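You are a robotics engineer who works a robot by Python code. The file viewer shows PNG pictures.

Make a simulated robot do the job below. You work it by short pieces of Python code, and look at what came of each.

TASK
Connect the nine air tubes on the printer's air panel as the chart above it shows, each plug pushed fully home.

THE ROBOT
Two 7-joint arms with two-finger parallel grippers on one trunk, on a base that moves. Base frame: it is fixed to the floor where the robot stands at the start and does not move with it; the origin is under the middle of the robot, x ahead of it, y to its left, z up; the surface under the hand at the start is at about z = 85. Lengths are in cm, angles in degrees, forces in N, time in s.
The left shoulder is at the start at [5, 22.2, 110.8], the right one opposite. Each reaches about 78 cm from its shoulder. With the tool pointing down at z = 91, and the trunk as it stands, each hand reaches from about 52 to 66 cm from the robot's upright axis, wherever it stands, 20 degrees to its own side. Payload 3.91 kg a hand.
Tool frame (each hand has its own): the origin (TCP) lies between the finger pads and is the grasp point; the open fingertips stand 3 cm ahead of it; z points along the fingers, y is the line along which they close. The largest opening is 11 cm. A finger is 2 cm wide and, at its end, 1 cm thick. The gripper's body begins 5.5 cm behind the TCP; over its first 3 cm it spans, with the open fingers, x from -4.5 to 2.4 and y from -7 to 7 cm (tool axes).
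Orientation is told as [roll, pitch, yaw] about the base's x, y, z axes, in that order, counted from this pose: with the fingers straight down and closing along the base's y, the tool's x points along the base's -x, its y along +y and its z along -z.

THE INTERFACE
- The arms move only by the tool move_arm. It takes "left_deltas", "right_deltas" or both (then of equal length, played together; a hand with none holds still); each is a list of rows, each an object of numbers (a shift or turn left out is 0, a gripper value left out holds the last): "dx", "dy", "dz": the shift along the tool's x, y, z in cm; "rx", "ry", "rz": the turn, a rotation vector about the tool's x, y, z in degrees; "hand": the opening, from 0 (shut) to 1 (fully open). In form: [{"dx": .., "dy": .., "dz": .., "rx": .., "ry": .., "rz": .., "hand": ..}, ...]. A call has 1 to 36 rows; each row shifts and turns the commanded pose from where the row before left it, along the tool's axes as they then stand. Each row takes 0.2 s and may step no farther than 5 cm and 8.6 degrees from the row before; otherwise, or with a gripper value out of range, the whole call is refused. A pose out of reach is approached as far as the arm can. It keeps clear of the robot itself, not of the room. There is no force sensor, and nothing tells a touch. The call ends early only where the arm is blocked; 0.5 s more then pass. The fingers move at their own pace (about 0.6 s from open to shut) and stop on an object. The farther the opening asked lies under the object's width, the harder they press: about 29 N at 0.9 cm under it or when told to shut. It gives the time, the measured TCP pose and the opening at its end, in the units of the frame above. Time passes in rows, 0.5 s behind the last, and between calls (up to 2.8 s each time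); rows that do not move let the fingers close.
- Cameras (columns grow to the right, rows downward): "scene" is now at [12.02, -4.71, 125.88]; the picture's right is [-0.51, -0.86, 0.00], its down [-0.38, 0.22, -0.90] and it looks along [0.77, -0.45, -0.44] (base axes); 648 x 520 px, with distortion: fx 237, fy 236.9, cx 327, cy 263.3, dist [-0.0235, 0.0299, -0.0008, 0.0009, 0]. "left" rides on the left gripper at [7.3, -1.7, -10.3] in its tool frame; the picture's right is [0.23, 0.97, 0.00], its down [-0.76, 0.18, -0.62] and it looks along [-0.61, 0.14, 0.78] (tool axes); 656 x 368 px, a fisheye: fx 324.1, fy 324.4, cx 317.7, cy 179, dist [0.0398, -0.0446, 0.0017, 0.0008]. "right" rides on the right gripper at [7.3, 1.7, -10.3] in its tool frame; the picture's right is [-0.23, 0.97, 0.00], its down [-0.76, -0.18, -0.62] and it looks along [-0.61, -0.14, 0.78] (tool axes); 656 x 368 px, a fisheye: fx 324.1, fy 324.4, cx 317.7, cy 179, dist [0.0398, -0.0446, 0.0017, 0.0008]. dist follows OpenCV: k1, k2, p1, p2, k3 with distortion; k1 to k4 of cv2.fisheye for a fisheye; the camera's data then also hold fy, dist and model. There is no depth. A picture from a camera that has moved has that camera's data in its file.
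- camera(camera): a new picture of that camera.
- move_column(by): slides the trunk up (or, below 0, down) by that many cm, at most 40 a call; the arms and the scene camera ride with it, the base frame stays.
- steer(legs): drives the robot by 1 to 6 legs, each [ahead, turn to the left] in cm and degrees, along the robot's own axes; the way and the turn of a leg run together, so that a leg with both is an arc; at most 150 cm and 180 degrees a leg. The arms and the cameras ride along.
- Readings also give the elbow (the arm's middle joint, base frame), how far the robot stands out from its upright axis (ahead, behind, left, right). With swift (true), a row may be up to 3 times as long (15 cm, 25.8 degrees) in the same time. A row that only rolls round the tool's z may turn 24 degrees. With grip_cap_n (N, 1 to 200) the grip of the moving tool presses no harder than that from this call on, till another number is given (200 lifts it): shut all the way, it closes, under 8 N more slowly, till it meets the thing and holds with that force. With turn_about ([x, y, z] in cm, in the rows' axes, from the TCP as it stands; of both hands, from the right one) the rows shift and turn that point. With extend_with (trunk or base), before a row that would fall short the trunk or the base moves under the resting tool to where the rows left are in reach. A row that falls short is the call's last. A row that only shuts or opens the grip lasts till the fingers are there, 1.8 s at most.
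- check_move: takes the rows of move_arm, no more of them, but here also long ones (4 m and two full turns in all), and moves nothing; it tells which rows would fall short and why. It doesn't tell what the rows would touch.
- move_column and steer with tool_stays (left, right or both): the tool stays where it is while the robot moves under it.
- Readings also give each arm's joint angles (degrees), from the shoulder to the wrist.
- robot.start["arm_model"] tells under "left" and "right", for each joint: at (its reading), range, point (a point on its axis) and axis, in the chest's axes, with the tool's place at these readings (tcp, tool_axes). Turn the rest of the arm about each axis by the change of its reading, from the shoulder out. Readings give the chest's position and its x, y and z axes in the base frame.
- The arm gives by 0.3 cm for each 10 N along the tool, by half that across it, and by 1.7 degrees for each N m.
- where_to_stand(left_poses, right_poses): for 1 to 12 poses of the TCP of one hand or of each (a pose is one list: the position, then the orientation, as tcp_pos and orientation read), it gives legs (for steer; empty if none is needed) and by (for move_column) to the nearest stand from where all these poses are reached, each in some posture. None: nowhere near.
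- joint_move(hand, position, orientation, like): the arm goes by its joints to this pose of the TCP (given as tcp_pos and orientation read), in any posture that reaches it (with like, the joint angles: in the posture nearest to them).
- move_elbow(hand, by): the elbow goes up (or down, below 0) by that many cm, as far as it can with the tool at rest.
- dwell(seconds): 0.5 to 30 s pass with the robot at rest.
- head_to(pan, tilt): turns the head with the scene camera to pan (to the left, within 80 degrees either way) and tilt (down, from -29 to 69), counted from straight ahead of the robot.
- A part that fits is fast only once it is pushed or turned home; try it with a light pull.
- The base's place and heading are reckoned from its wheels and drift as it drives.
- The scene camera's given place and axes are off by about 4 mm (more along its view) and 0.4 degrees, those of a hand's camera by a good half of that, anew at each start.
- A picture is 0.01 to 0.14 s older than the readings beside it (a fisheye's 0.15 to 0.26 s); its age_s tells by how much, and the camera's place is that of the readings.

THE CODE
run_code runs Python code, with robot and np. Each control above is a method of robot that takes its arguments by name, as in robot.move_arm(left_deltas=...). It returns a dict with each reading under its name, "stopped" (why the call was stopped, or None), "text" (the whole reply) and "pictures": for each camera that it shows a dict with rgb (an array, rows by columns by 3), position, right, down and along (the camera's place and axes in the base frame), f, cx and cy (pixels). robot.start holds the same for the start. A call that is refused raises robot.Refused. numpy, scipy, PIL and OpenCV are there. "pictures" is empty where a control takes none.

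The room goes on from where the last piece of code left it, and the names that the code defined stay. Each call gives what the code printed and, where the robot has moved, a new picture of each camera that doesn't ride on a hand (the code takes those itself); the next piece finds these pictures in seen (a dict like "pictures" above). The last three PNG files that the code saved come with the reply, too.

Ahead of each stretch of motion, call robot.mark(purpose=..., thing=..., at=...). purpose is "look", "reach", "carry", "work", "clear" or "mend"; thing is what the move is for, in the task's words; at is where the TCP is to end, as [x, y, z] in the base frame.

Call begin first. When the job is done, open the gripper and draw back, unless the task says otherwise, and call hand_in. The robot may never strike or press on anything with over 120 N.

Request:
begin()

```text
The code runs in /workdir/runs/start0.
time: 0.0
left_tcp_pos: [39.74, -6.96, 99.87]
left_orientation: [0.0, 0.0, 0.1]
left_finger_gap: 11.0
left_joint angles: [87.1, -0.7, -70.9, 84.2, 85.0, -108.7, 83.7]
left_elbow: [34.79, 20.03, 109.64]
right_tcp_pos: [36.97, -41.55, 100.07]
right_orientation: [0.0, 0.0, 0.0]
right_finger_gap: 11.02
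right_joint angles: [-13.2, 111.1, 14.0, 106.4, 109.7, -84.3, 20.4]
right_elbow: [9.29, -49.74, 121.15]
trunk travel left (down, up): [-35.0, 13.2]
robot x, y, heading: [-0.02, -0.36, 0.3]
stands out: [44.2, 29.3, 29.3, 56.6]
chest position: [0.04, -0.02, 110.82]
chest axes: [[1.0, 0.0, 0.0], [0.0, 1.0, 0.0], [0.0, 0.0, 1.0]]
head pan, tilt: [-30.4, 26.1]
at 0 s; pictures: scene
```

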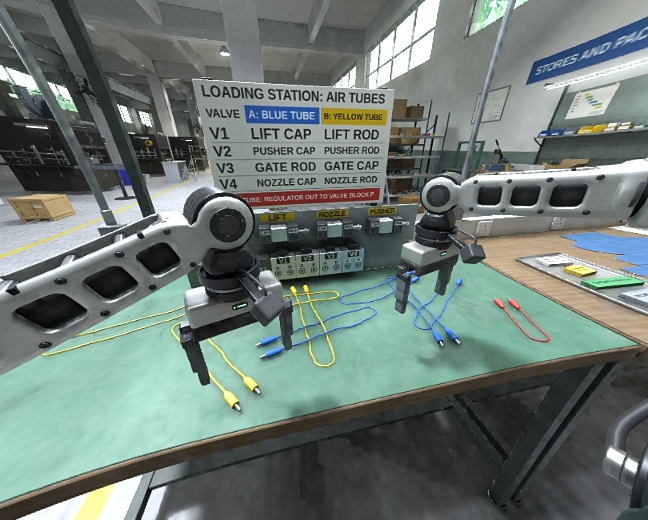

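```python
import numpy as np, cv2
from PIL import Image
print(robot.start.keys())
print(robot.start['arm_model'])
print(robot.start['text'])
P={}
for c in ['scene','left','right']:
    r=robot.camera(camera=c)
    p=r['pictures'][c]
    P[c]=p
    print(c,{k:v for k,v in p.items() if k!='rgb'})
Image.fromarray(P['scene']['rgb']).resize((1944,1560),Image.LANCZOS).save('s.png')
Image.fromarray(P['left']['rgb']).resize((1312,736),Image.LANCZOS).save('l.png')
Image.fromarray(P['right']['rgb']).resize((1312,736),Image.LANCZOS).save('r.png')
```

```text
dict_keys(['stopped', 'text', 'time', 'left_tcp_pos', 'left_orientation', 'left_finger_gap', 'left_joint angles', 'left_elbow', 'right_tcp_pos', 'right_orientation', 'right_finger_gap', 'right_joint angles', 'right_elbow', 'trunk travel left (down, up)', 'robot x, y, heading', 'stands out', 'chest position', 'chest axes', 'head pan, tilt', 'pictures', 'arm_model'])
{'left': {'at': [87.1, -0.74, -70.94, 84.19, 84.96, -108.66, 83.67], 'range': [[-66.0, 170.0], [-23.0, 147.0], [-147.0, 147.0], [2.0, 144.0], [-164.0, 164.0], [-115.0, 115.0], [-172.0, 172.0]], 'point': [[5.0, 15.78, 0.0], [5.0, 22.22, 0.0], [13.92, 22.11, -0.45], [34.73, 19.95, -0.85], [37.69, 11.44, 1.93], [39.75, -7.0, 8.2], [39.75, -7.0, 2.7]], 'axis': [[0.0, -1.0, 0.0], [0.0505, 0.0, 0.9987], [-0.9986, 0.0129, 0.0505], [-0.052, -0.3265, -0.9438], [-0.1054, 0.9416, -0.3199], [-0.9938, -0.1112, 0.0001], [0.0001, -0.0001, 1.0]], 'slides': [False, False, False, False, False, False, False], 'tcp': [39.75, -7.0, -10.8], 'tool_axes': [[-1.0, -0.001, 0.0001], [-0.001, 1.0, 0.0001], [-0.0001, 0.0001, -1.0]]}, 'right': {'at': [-13.17, 111.06, 13.99, 106.4, 109.7, -84.25, 20.38], 'range': [[-66.0, 170.0], [-23.0, 147.0], [-147.0, 147.0], [2.0, 144.0], [-164.0, 164.0], [-115.0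, 115.0], [-172.0, 172.0]], 'point': [[5.0, -15.78, 0.0], [5.0, -22.22, 0.0], [5.73, -30.56, 3.12], [9.43, -49.82, 10.41], [18.74, -48.37, 10.16], [37.01, -41.58, 8.2], [37.01, -41.58, 2.7]], 'axis': [[0.0, -1.0, 0.0], [-0.9737, 0.0, 0.2278], [0.0818, -0.9332, 0.3499], [-0.0291, 0.3487, 0.9368], [0.9326, 0.3468, -0.1001], [0.3485, -0.9373, -0.0001], [0.0, 0.0001, -1.0]], 'slides': [False, False, False, False, False, False, False], 'tcp': [37.01, -41.57, -10.8], 'tool_axes': [[-1.0, -0.0003, 0.0], [-0.0003, 1.0, 0.0001], [0.0, 0.0001, -1.0]]}}
time: 0.0
left_tcp_pos: [39.74, -6.96, 99.87]
left_orientation: [0.0, 0.0, 0.1]
left_finger_gap: 11.0
left_joint angles: [87.1, -0.7, -70.9, 84.2, 85.0, -108.7, 83.7]
left_elbow: [34.79, 20.03, 109.64]
right_tcp_pos: [36.97, -41.55, 100.07]
right_orientation: [0.0, 0.0, 0.0]
right_finger_gap: 11.02
right_joint angles: [-13.2, 111.1, 14.0, 106.4, 109.7, -84.3, 20.4]
right_elbow: [9.29, -49.74, 121.15]
trunk travel left (down, up): [-35.0, 13.2]
robot x, y, heading: [-0.02, -0.36, 0.3]
stands out: [44.2, 29.3, 29.3, 56.6]
chest position: [0.04, -0.02, 110.82]
chest axes: [[1.0, 0.0, 0.0], [0.0, 1.0, 0.0], [0.0, 0.0, 1.0]]
head pan, tilt: [-30.4, 26.1]
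scene {'position': array([ 12.02,  -4.71, 125.88]), 'right': array([-0.5062, -0.8624,  0.    ]), 'down': array([-0.3795,  0.2228, -0.898 ]), 'along': array([ 0.7744, -0.4546, -0.44  ]), 'f': 237.0, 'cx': 327.0, 'cy': 263.3, 'fy': 236.9, 'dist': array([-0.0235,  0.0299, -0.0008,  0.0009,  0.    ]), 'model': 'radial', 'age_s': 0.126}
left {'position': array([ 32.44,  -8.75, 110.34]), 'right': array([-2.290e-01,  9.734e-01,  9.000e-04]), 'down': array([0.7615, 0.1786, 0.6231]), 'along': array([ 0.6063,  0.1435, -0.7821]), 'f': 324.1, 'cx': 317.7, 'cy': 179.0, 'fy': 324.4, 'dist': array([ 0.0398, -0.0446,  0.0017,  0.0008]), 'model': 'fisheye', 'age_s': 0.242}
right {'position': array([ 29.76, -39.82, 110.35]), 'right': array([0.2252, 0.9743, 0.0017]), 'down': array([ 0.7618, -0.1772,  0.6232]), 'along': array([ 0.6074, -0.139 , -0.7821]), 'f': 324.1, 'cx': 317.7, 'cy': 179.0, 'fy': 324.4, 'dist': array([ 0.0398, -0.0446,  0.0017,  0.0008]), 'model': 'fisheye', 'age_s': 0.218}
at 0 s; pictures: s.png, l.png, r.png
```

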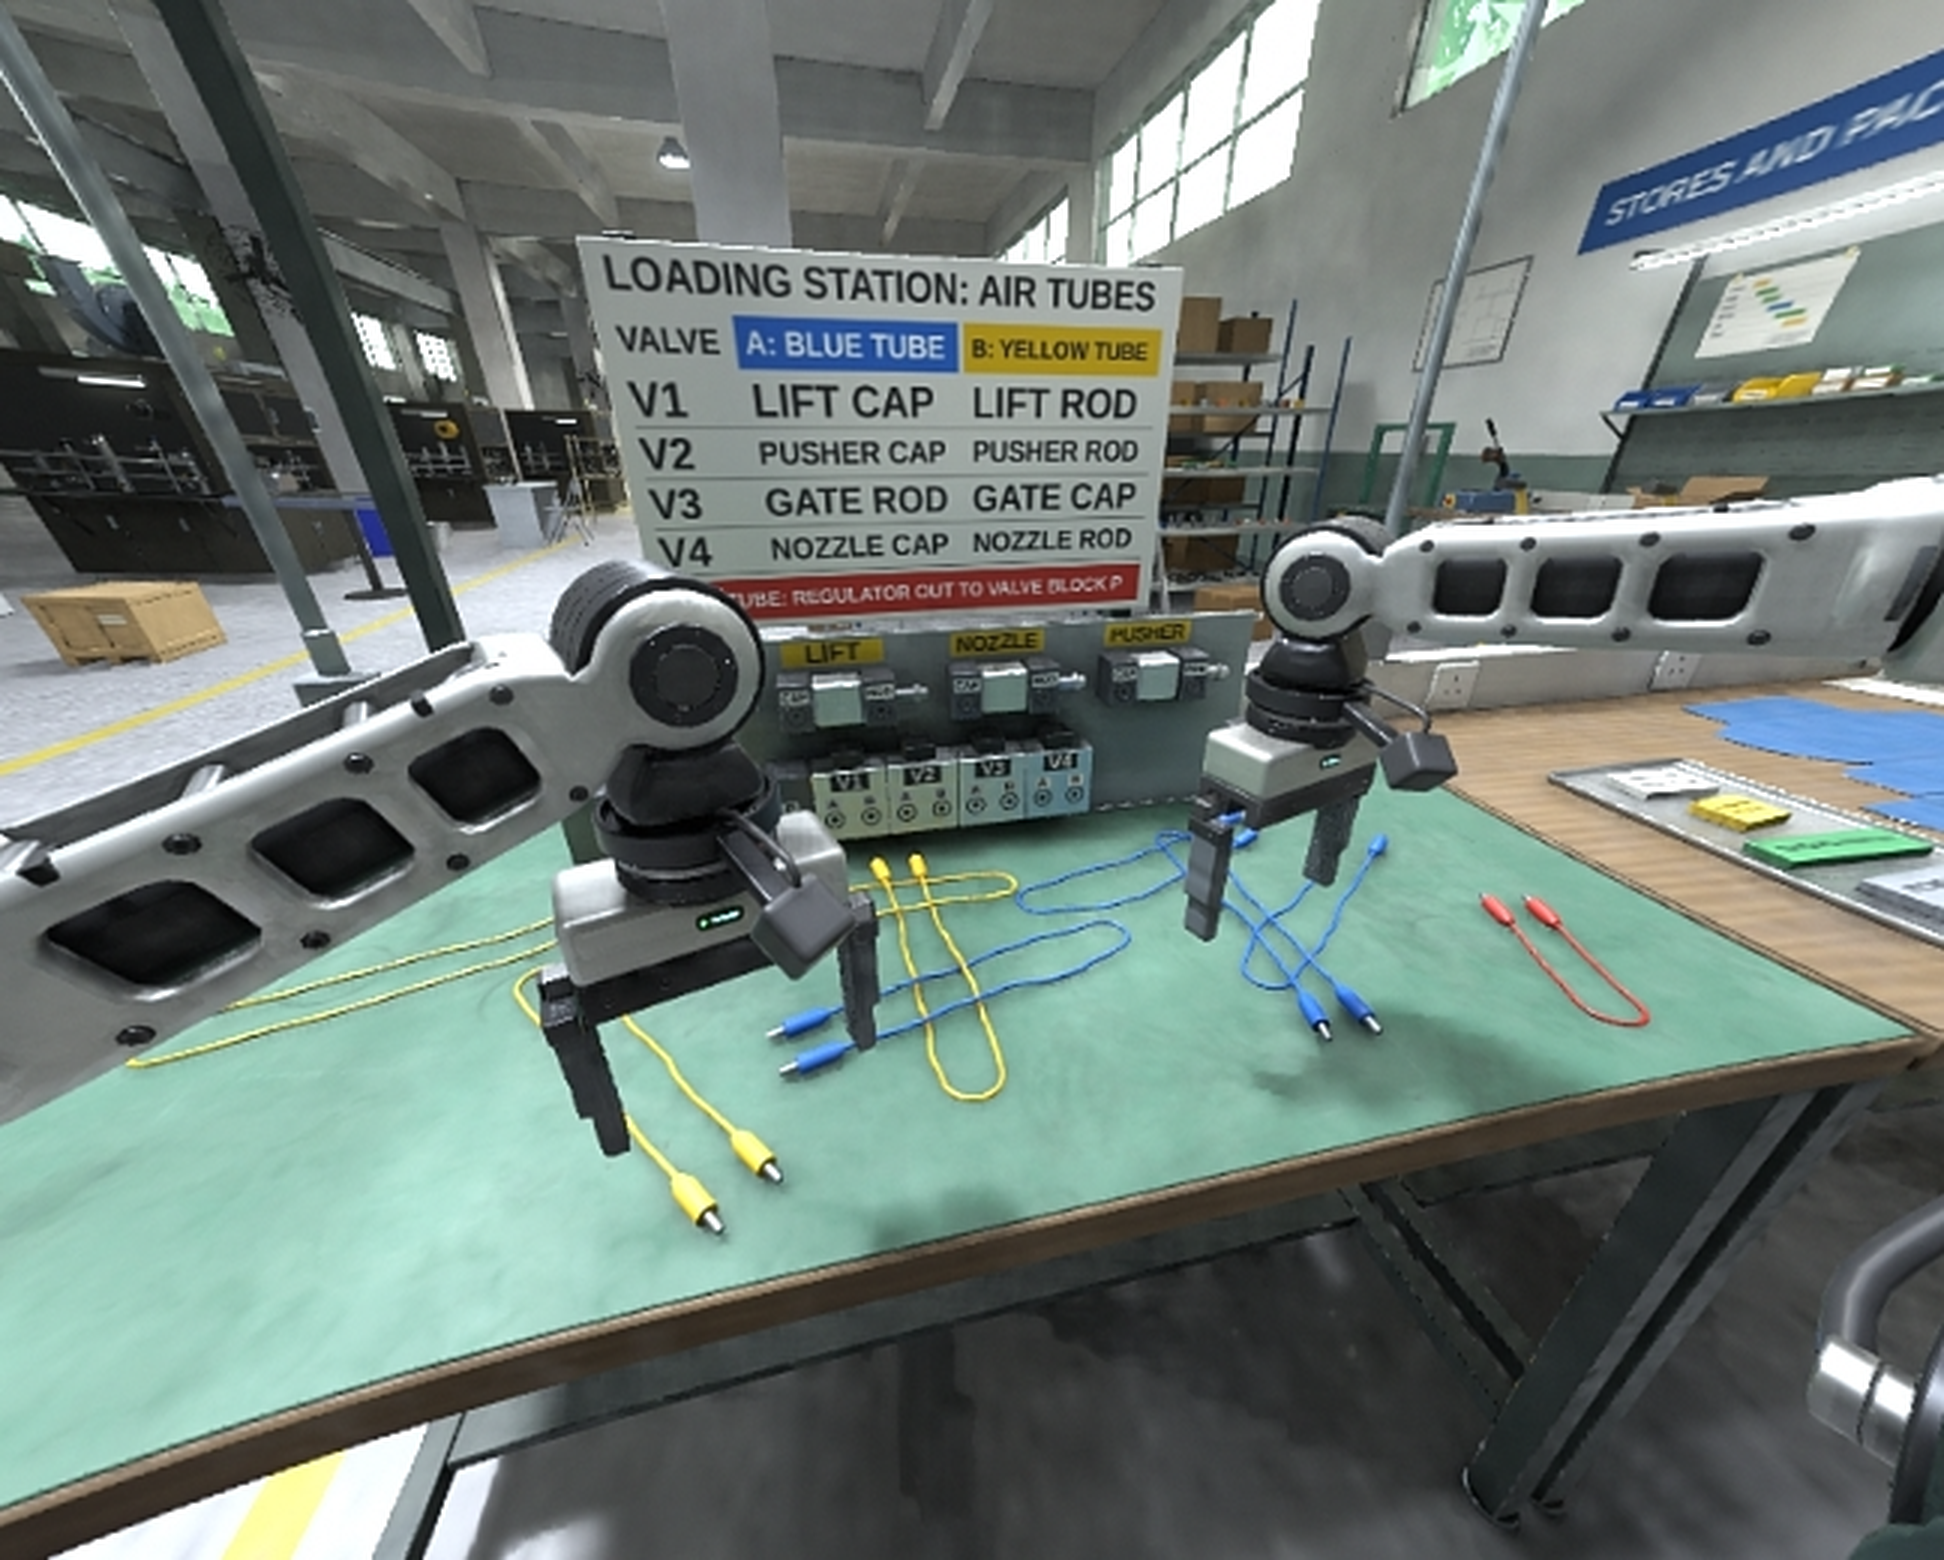

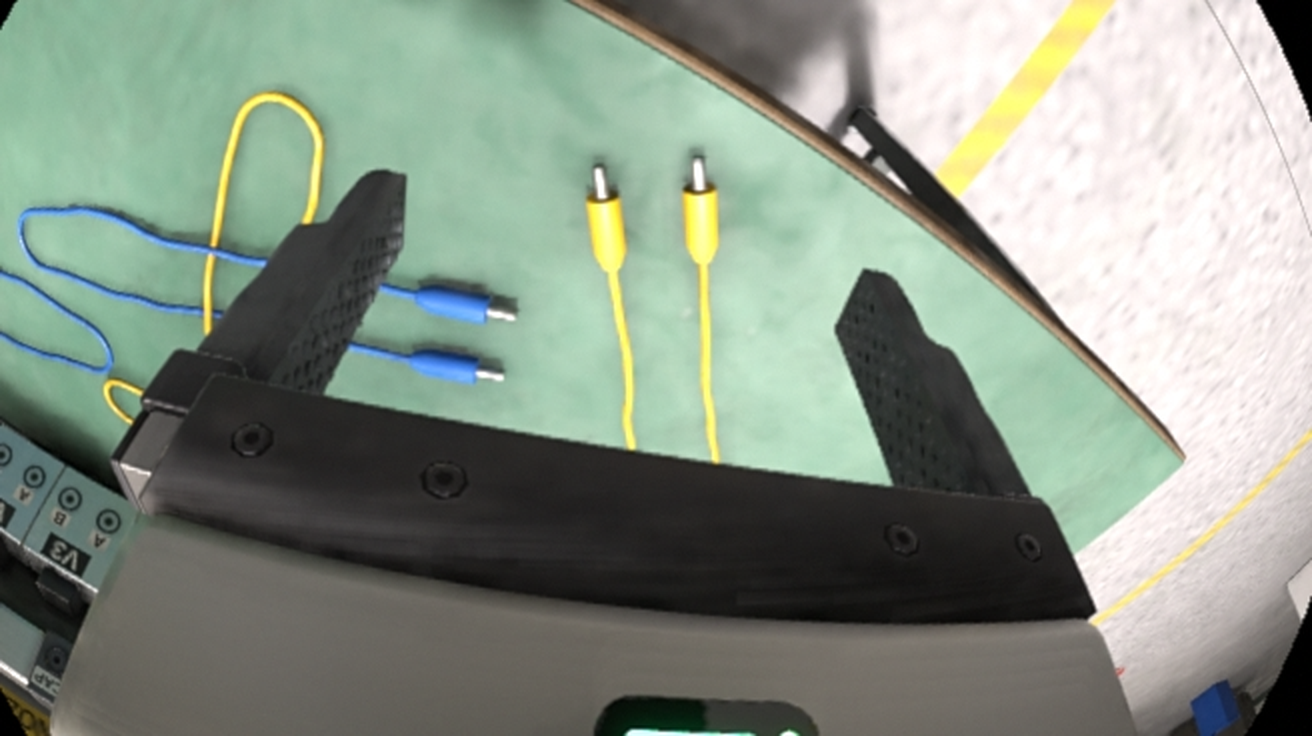

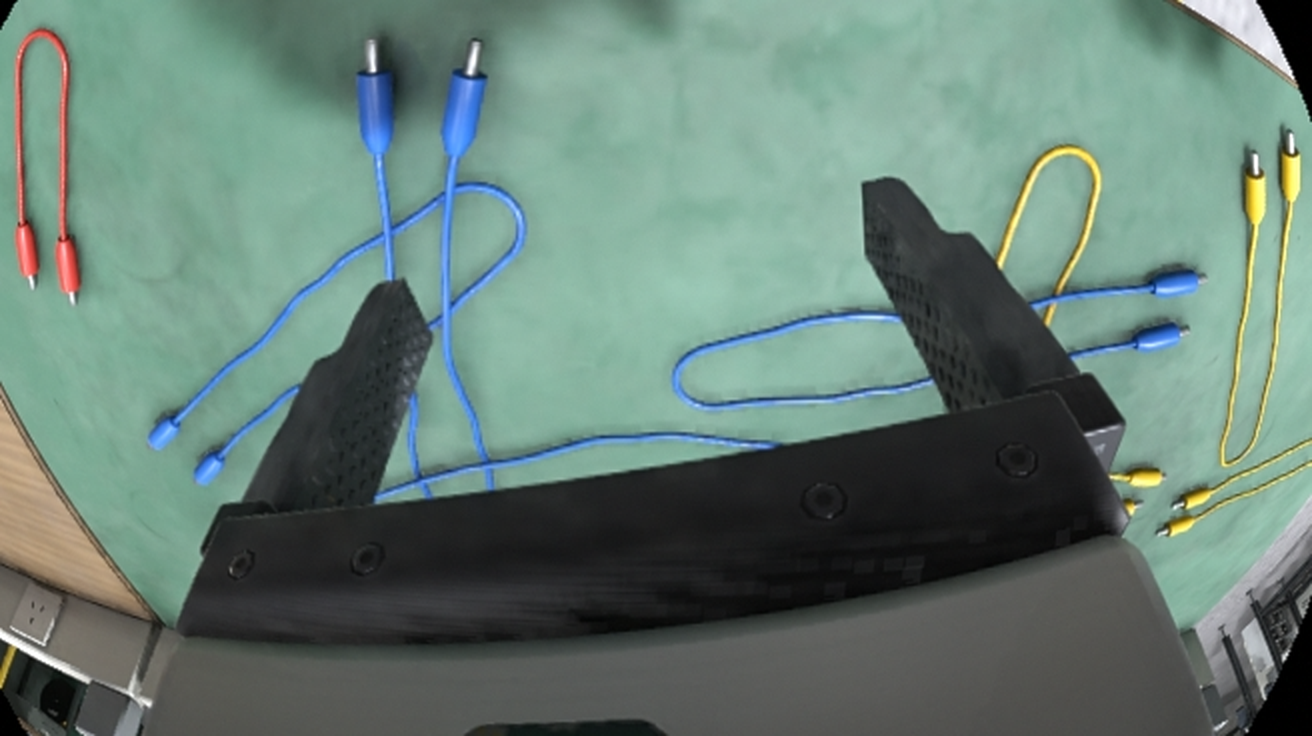

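```python
from scipy.spatial.transform import Rotation as Rot
from PIL import ImageDraw
def camR(p): return np.stack([p['right'],p['down'],p['along']],1).astype(float)
def _orth(R):
    u,s,vt=np.linalg.svd(R); return u@vt
def proj(p,X):
    X=np.atleast_2d(np.asarray(X,float))
    c=(X-p['position'])@_orth(camR(p))
    d=p['dist']
    if p['model']=='fisheye':
        r=np.hypot(c[:,0],c[:,1]); th=np.arctan2(r,c[:,2])
        td=th*(1+d[0]*th**2+d[1]*th**4+d[2]*th**6+d[3]*th**8)
        s=td/np.maximum(r,1e-9)
        u=c[:,0]*s; v=c[:,1]*s
        bad=th>1.45
    else:
        z=np.where(c[:,2]>1e-3,c[:,2],1e-3)
        x=c[:,0]/z; y=c[:,1]/z; r2=x*x+y*y
        k=1+d[0]*r2+d[1]*r2**2+d[4]*r2**3
        u=x*k+2*d[2]*x*y+d[3]*(r2+2*x*x); v=y*k+d[2]*(r2+2*y*y)+2*d[3]*x*y
        bad=(c[:,2]<1e-2)|(r2>6)
    o=np.stack([u*p['f']+p['cx'],v*p['fy']+p['cy']],1)
    o[bad]=-1e4
    return o
def ray(p,uv):
    uv=np.atleast_2d(np.asarray(uv,float))
    u=(uv[:,0]-p['cx'])/p['f']; v=(uv[:,1]-p['cy'])/p['fy']; d=p['dist']
    if p['model']=='fisheye':
        td=np.hypot(u,v); th=td.copy()
        for i in range(30):
            f=th*(1+d[0]*th**2+d[1]*th**4+d[2]*th**6+d[3]*th**8)-td
            df=1+3*d[0]*th**2+5*d[1]*th**4+7*d[2]*th**6+9*d[3]*th**8
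            th=th-f/df
        s=np.sin(th)/np.maximum(td,1e-9)
        c=np.stack([u*s,v*s,np.cos(th)],1)
    else:
        x=u.copy(); y=v.copy()
        for i in range(60):
            r2=x*x+y*y; k=1+d[0]*r2+d[1]*r2**2+d[4]*r2**3
            x=(u-(2*d[2]*x*y+d[3]*(r2+2*x*x)))/k; y=(v-(d[2]*(r2+2*y*y)+2*d[3]*x*y))/k
        c=np.stack([x,y,np.ones_like(x)],1); c/=np.linalg.norm(c,axis=1)[:,None]
    return c@_orth(camR(p)).T
def onz(p,uv,z=85.):
    r=ray(p,uv); t=(z-p['position'][2])/r[:,2]
    return p['position']+r*t[:,None]
def onplane(p,uv,pt,n):
    r=ray(p,uv); t=((np.asarray(pt)-p['position'])@n)/(r@n)
    return p['position']+r*t[:,None]
def tri(obs):
    A=np.zeros((3,3)); b=np.zeros(3)
    for p,uv in obs:
        r=ray(p,uv)[0]; M=np.eye(3)-np.outer(r,r); A+=M; b+=M@p['position']
    X=np.linalg.solve(A,b)
    return X,[np.round(proj(p,X)[0]-uv,1) for p,uv in obs]
def warp(p,O,ex,ey,W,H,s):
    # image pixel (i,j) -> O+ex*i/s+ey*j/s
    i,j=np.meshgrid(np.arange(W),np.arange(H))
    X=np.asarray(O)+i.reshape(-1,1)/s*np.asarray(ex)+j.reshape(-1,1)/s*np.asarray(ey)
    uv=proj(p,X).astype(np.float32)
    return cv2.remap(p['rgb'],uv[:,0].reshape(H,W),uv[:,1].reshape(H,W),cv2.INTER_CUBIC)
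def crop(p,x0,y0,x1,y1,k,name=None,grid=0):
    im=Image.fromarray(p['rgb'][y0:y1,x0:x1]).resize(((x1-x0)*k,(y1-y0)*k),Image.BICUBIC)
    if grid:
        d=ImageDraw.Draw(im)
        for x in range((x0//grid+1)*grid,x1,grid):
            d.line([((x-x0+.5)*k,0),((x-x0+.5)*k,8)],fill=(255,0,255)); d.text(((x-x0+.5)*k+2,8),str(x),fill=(255,0,255))
        for y in range((y0//grid+1)*grid,y1,grid):
            d.line([(0,(y-y0+.5)*k),(8,(y-y0+.5)*k)],fill=(255,0,255)); d.text((10,(y-y0+.5)*k-4),str(y),fill=(255,0,255))
    if name: im.save(name)
    return im
def top(p,z=85.3,x1=100,y1=50,W=1400,H=1000,s=10,name=None):
    im=Image.fromarray(warp(p,[x1,y1,z],[0,-1,0],[-1,0,0],W,H,s)); d=ImageDraw.Draw(im)
    for y in range(int(y1//10*10),int(y1-W/s),-10):
        d.line([((y1-y)*s,0),((y1-y)*s,H)],fill=(255,255,255),width=1); d.text(((y1-y)*s+2,2),str(y),fill=(255,0,0))
    for x in range(int(x1//10*10),int(x1-H/s),-10):
        d.line([(0,(x1-x)*s),(W,(x1-x)*s)],fill=(255,255,255),width=1); d.text((2,(x1-x)*s+2),str(x),fill=(255,0,0))
    if name: im.save(name)
    return im
top(P['scene'],name='t.png',y1=50,W=1500)
top(P['right'],name='tr.png',y1=50,W=1500)
crop(P['scene'],180,170,430,300,6,'c.png',10)
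S=P['scene']
e=onz(S,[[0,503],[320,412],[636,345]],85); print(e)
print(np.degrees(np.arctan2(*(e[2]-e[0])[[0,1]]*[1,-1])))
```

```text
[[ 46.34737214  21.97003946  85.        ]
 [ 34.34178956 -16.39760215  85.        ]
 [ 13.01796985 -85.38088197  85.        ]]
-17.248079674532487
at 0 s; pictures: t.png, tr.png, c.png
```

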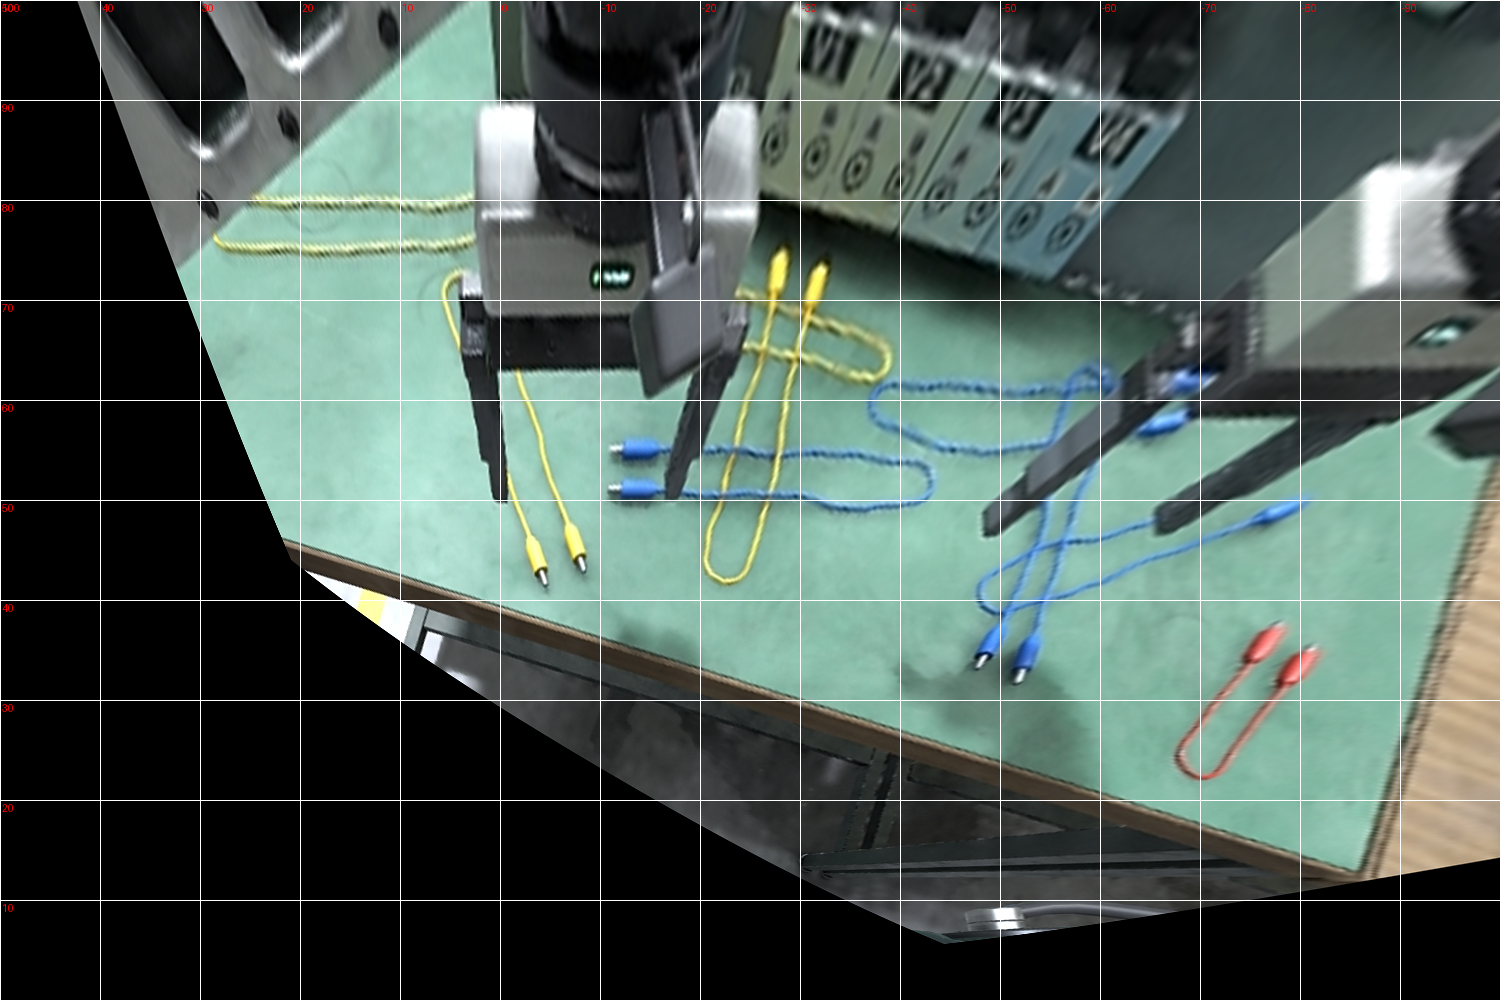

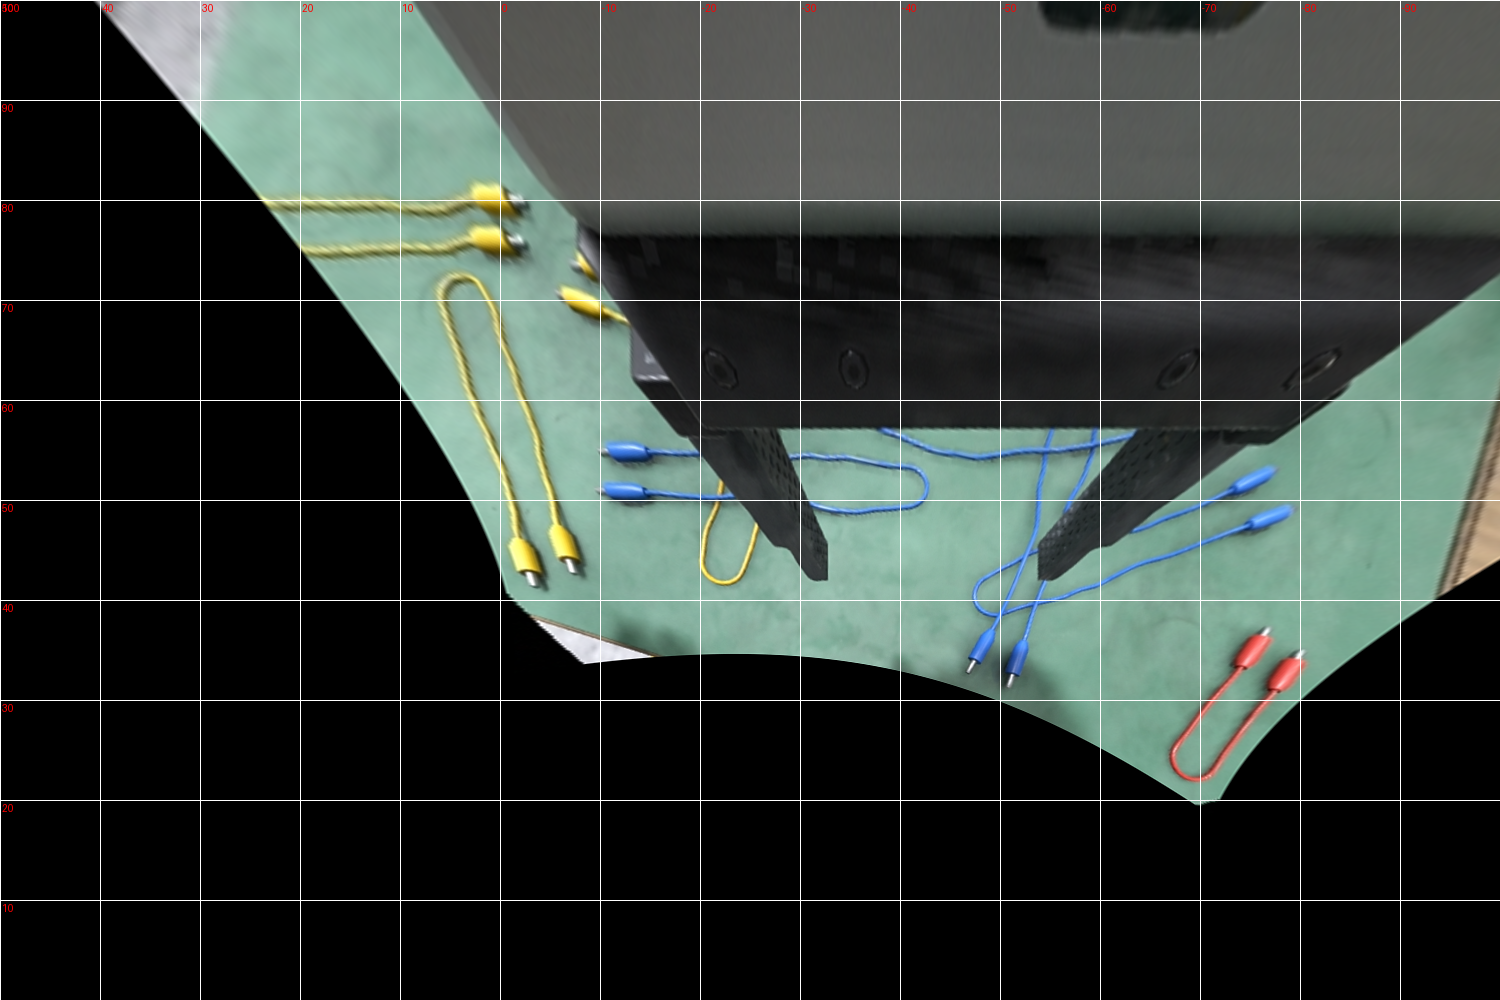

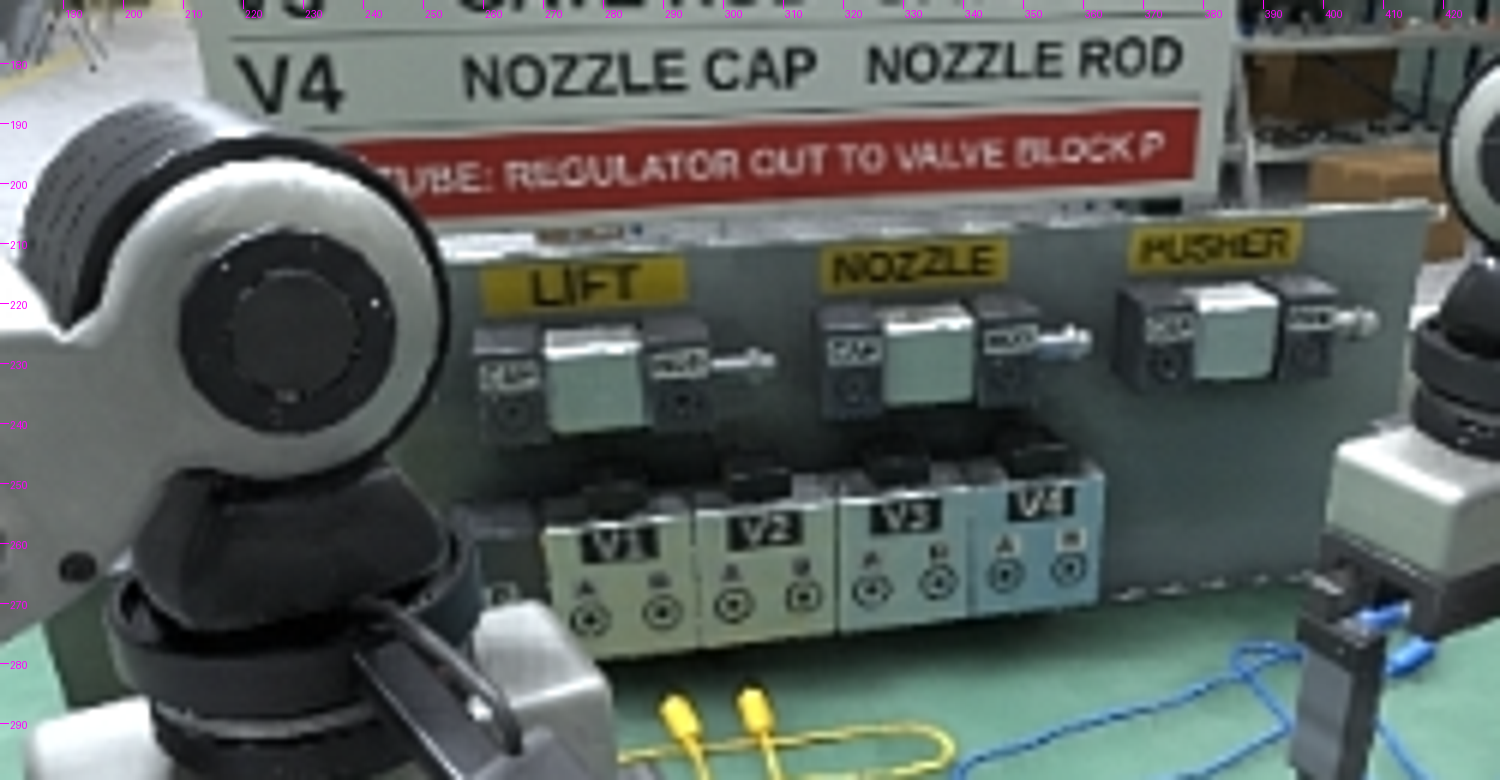

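```python
L=P['left']
def c6(x,y): return np.array([180+x/6-.5,170+y/6-.5])
def h2(x,y): return np.array([x/2-.5,y/2-.5])
for n,a,b in [('V3A',c6(873,590),h2(108,521)),('V3B',c6(938,582),h2(69,499)),('V4A',c6(1005,575),h2(34,476)),('NCAP',c6(854,387),h2(57,658))]:
    print(n,tri([(S,a),(L,b)]))
print('plugs')
for a,b in [((775/3,1178/3),h2(600,168)),((716/3,1228/3),h2(698,158)),((770/3,1034/3),h2(503,376)),((782/3,1074/3),h2(515,316))]:
    print(tri([(S,np.array(a)-.5),(L,b)]))
Rr=P['right']
for a,b in [((1327/3,1036/3),h2(476,42)),((1377/3,1030/3),h2(373,42))]:
    print(tri([(S,np.array(a)-.5),(Rr,b)]))
crop(L,0,200,90,368,6,'c.png',10)
crop(Rr,160,10,270,110,10,'c2.png',10)
top(L,name='t.png',x1=70,y1=10,W=1200,H=1200,s=30,z=86)
```

```text
V3A (array([ 73.5692959, -40.1998912,  89.1492381]), [array([0.4, 0.6]), array([0.1, 1.5])])
V3B (array([ 71.55265701, -43.24817649,  89.69998796]), [array([0.4, 0.7]), array([0. , 1.8])])
V4A (array([ 70.56420198, -47.11409619,  89.55809821]), [array([0.4, 0.8]), array([-0.1,  1.9])])
NCAP (array([ 73.96677819, -39.35869704, 101.24012976]), [array([0.5, 0.4]), array([0.6, 1.3])])
plugs
(array([41.69579215, -7.97450755, 87.24118525]), [array([-0.1,  0. ]), array([-0.2, -0.1])])
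(array([40.54637338, -4.39808507, 87.00826191]), [array([0.2, 0. ]), array([0.3, 0.3])])
(array([ 50.12413939, -10.29365632,  90.16357258]), [array([-0.6, -0.1]), array([-1.1, -1. ])])
(array([ 49.05708098, -10.3849356 ,  87.35163153]), [array([-0.9, -0. ]), array([-1.7, -1.1])])
(array([ 32.68250676, -46.33355076,  86.70017425]), [array([0.3, 0.1]), array([0.6, 0.6])])
(array([ 31.33601393, -50.22053977,  86.52824386]), [array([-0.1, -0. ]), array([-0.2, -0.1])])
at 0 s; pictures: c.png, c2.png, t.png
```

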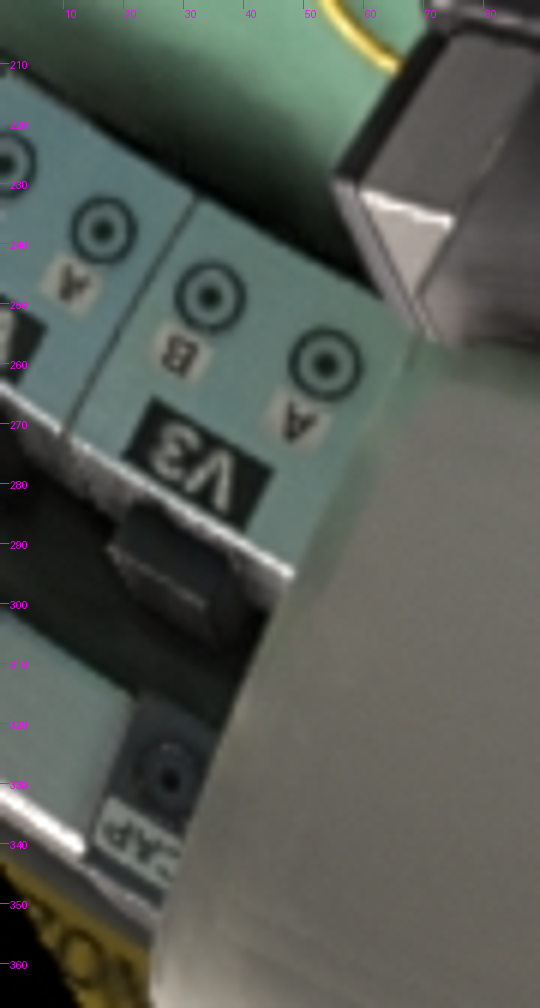

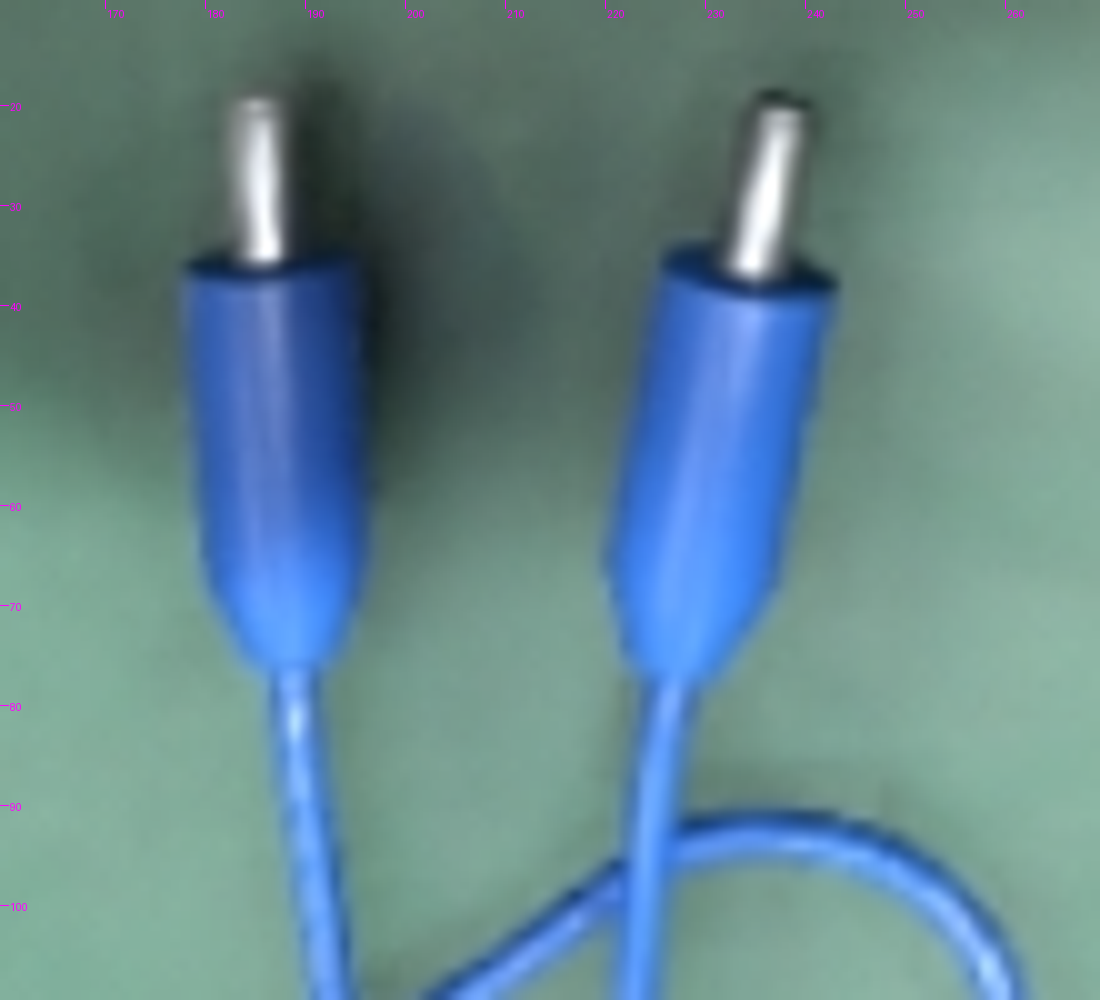

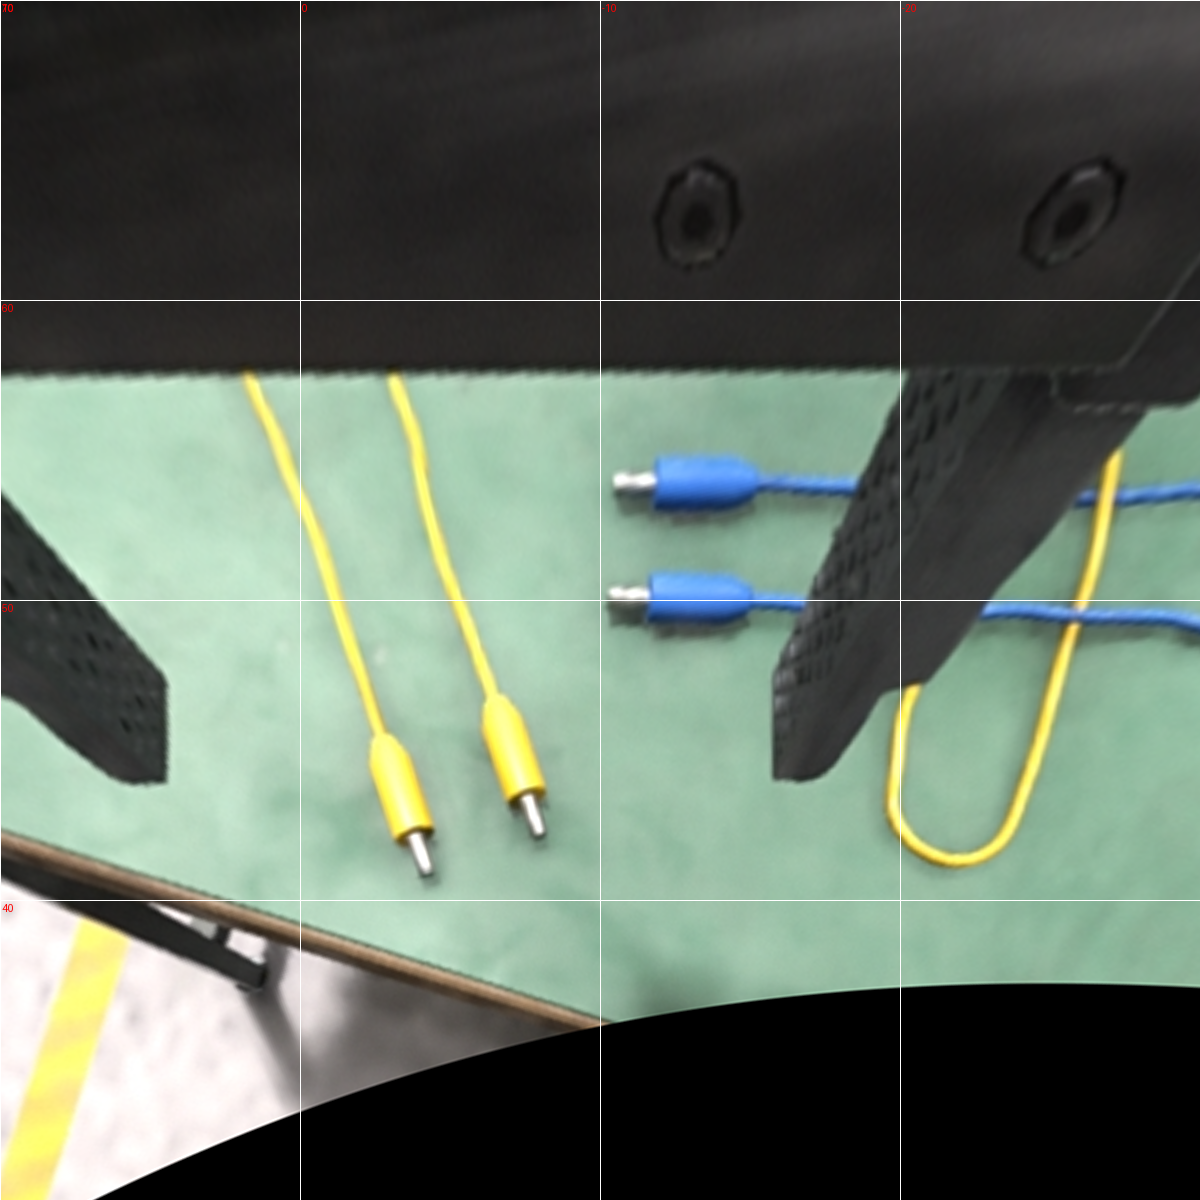

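```python
pv=np.array([c6(*q) for q in [(590,619),(662,611),(733,604),(803,597),(873,590),(938,582),(1005,575),(1069,568)]])
for z in (89.5,90.5,91.5):
    X=onz(S,pv,z); d=X[-1]-X[0]
    print(z,X[0].round(1),X[-1].round(1),np.linalg.norm(np.diff(X,axis=0),axis=1).round(2),np.degrees(np.arctan2(d[0],-d[1])))
pc=np.array([c6(*q) for q in [(511,411),(681,399),(854,387),(1010,376),(1168,364),(1308,354)]])
X=onz(S,pc,101.5); d=X[-1]-X[0]; print(X.round(1),np.degrees(np.arctan2(d[0],-d[1])))
print('legs',onz(S,[[497,500],[150,490]],0))
AM=robot.start['arm_model']
class Arm:
    def __init__(s,h):
        m=AM[h]; s.h=h; s.q0=np.array(m['at']); s.rng=np.array(m['range']); s.pt=np.array(m['point']); s.ax=np.array(m['axis']); s.ax/=np.linalg.norm(s.ax,axis=1)[:,None]
        s.tcp=np.array(m['tcp']); s.R0=_orth(np.array(m['tool_axes']).T)
        s.K=[np.array([[0,-a[2],a[1]],[a[2],0,-a[0]],[-a[1],a[0],0]]) for a in s.ax]; s.K2=[k@k for k in s.K]
    def fk(s,q,full=False):
        R=np.eye(3); t=np.zeros(3); pts=[]; axs=[]
        dq=np.radians(np.asarray(q)-s.q0)
        for i in range(7):
            pts.append(R@s.pt[i]+t); axs.append(R@s.ax[i])
            Ri=np.eye(3)+np.sin(dq[i])*s.K[i]+(1-np.cos(dq[i]))*s.K2[i]
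            t=t+R@(s.pt[i]-Ri@s.pt[i]); R=R@Ri
        p=R@s.tcp+t; Rt=R@s.R0
        return (p,Rt,np.array(pts),np.array(axs)) if full else (p,Rt)
    def ik(s,p,R,q,it=60,margin=3,qref=None):
        q=np.array(q,float); lo=s.rng[:,0]+margin; hi=s.rng[:,1]-margin
        for k in range(it):
            pp,RR,pts,axs=s.fk(q,True)
            e=np.r_[p-pp,20*Rot.from_matrix(R@RR.T).as_rotvec()]
            if np.linalg.norm(e)<0.02: break
            J=np.vstack([np.cross(axs,pp-pts).T,20*axs.T])
            n=np.linalg.norm(e); e2=e*min(1,8/n)
            W=np.ones(7)
            for _ in range(3):
                Jw=J*W; dq=np.degrees(W*(Jw.T@np.linalg.solve(Jw@Jw.T+2*np.eye(6),e2)))
                b=((q+dq<lo)&(q<=lo+1e-6))|((q+dq>hi)&(q>=hi-1e-6))
                if not b.any(): break
                W[b]=0
            q=np.clip(q+dq,lo,hi)
        return q,np.linalg.norm(e)
ARM={h:Arm(h) for h in ('left','right')}
for h in ARM:
    p,R,pts,axs=ARM[h].fk(np.zeros(7),True); print(h,p.round(1),R.round(2),pts.round(1),axs.round(2))
r=robot.check_move(right_deltas=[{'dx':-30,'dz':5}]); print(r['text'])
print(r.keys())
```

```text
89.5 [ 78.2 -25.1  89.5] [ 70.1 -51.1  89.5] [3.87 3.88 3.89 3.97 3.8  3.96 3.87] -17.243490388223947
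90.5 [ 76.3 -24.5  90.5] [ 68.5 -49.8  90.5] [3.76 3.77 3.79 3.86 3.7  3.85 3.76] -17.243490388223943
91.5 [ 74.5 -24.   91.5] [ 66.9 -48.6  91.5] [3.65 3.66 3.68 3.75 3.59 3.74 3.66] -17.243490388223943
[[ 79.2 -22.5 101.5]
 [ 76.6 -30.5 101.5]
 [ 73.7 -39.  101.5]
 [ 71.1 -47.1 101.5]
 [ 68.4 -55.7 101.5]
 [ 65.8 -63.6 101.5]] -18.103220695522865
legs [[ 17.01812017 -85.03818965   0.        ]
 [ 89.59910395  33.06341304   0.        ]]
left [  5.   22.2 -77.6] [[-1.  0.  0.]
 [ 0.  1. -0.]
 [-0. -0. -1.]] [[  5.   15.8   0. ]
 [  5.   22.2   0. ]
 [  5.   22.2  -8.9]
 [  7.   22.2 -29.8]
 [  5.   22.2 -39. ]
 [  5.   22.2 -58.6]
 [  5.   22.2 -64.1]] [[ 0. -1.  0.]
 [ 1.  0.  0.]
 [-0. -0.  1.]
 [-0. -1.  0.]
 [-0.  0.  1.]
 [-0. -1.  0.]
 [-0.  0.  1.]]
right [  5.  -22.2 -77.6] [[-1. -0. -0.]
 [-0.  1. -0.]
 [ 0. -0. -1.]] [[  5.  -15.8   0. ]
 [  5.  -22.2   0. ]
 [  5.  -22.2  -8.9]
 [  7.  -22.2 -29.8]
 [  5.  -22.2 -39. ]
 [  5.  -22.2 -58.6]
 [  5.  -22.2 -64.1]] [[ 0. -1.  0.]
 [-1.  0. -0.]
 [-0.  0. -1.]
 [ 0. -1. -0.]
 [ 0. -0. -1.]
 [ 0. -1.  0.]
 [-0. -0. -1.]]
right hand would fall short: row 1 (row 1: joint 1, 2 at its end (1 is at the shoulder); short by 9.8 cm and 0.0 degrees; no clear posture reaches the last pose from here; it does with the base 20.0 cm ahead and 0.0 to the left; with extend_with the robot looks for a place from which the rows are in reach)
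dict_keys(['stopped', 'text', 'right hand would fall short', 'pictures'])
at 0 s; pictures: scene
```

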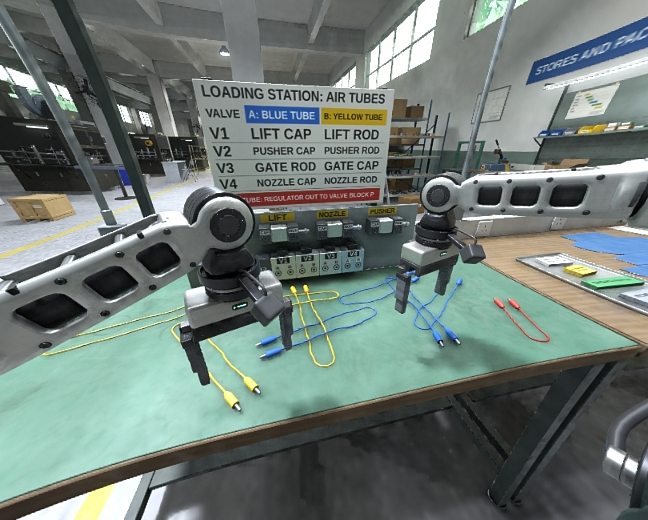

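```python
robot.mark(purpose='look',thing='room between the robot and the table',at=[39.7,-7,99.9])
r=robot.head_to(pan=-17,tilt=58); print(r['text'])
S2=robot.camera(camera='scene')['pictures']['scene']
print({k:v for k,v in S2.items() if k!='rgb'})
Image.fromarray(S2['rgb']).resize((1296,1040),Image.LANCZOS).save('s.png')
```

```text
time: 1.4
left_tcp_pos: [39.74, -6.96, 99.87]
left_orientation: [0.0, 0.0, 0.1]
left_finger_gap: 11.0
left_joint angles: [87.1, -0.7, -70.9, 84.2, 85.0, -108.7, 83.7]
left_elbow: [34.83, 20.14, 109.78]
right_tcp_pos: [36.97, -41.56, 100.07]
right_orientation: [0.0, 0.0, 0.0]
right_finger_gap: 11.02
right_joint angles: [-13.2, 111.1, 14.0, 106.4, 109.7, -84.3, 20.4]
right_elbow: [9.29, -49.74, 121.15]
trunk travel left (down, up): [-35.0, 13.2]
robot x, y, heading: [-0.02, -0.36, 0.3]
stands out: [44.2, 29.3, 29.3, 56.6]
chest position: [0.04, -0.02, 110.82]
chest axes: [[1.0, 0.0, 0.0], [0.0, 1.0, 0.0], [0.0, 0.0, 1.0]]
head pan, tilt: [-16.9, 57.9]
{'position': array([ 10.66,  -2.03, 121.24]), 'right': array([-0.2914, -0.9566,  0.    ]), 'down': array([-0.8107,  0.2469, -0.5308]), 'along': array([ 0.5077, -0.1547, -0.8475]), 'f': 237.0, 'cx': 327.0, 'cy': 263.3, 'fy': 236.9, 'dist': array([-0.0235,  0.0299, -0.0008,  0.0009,  0.    ]), 'model': 'radial', 'age_s': 0.097}
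at 1 s; pictures: scene, s.png
```

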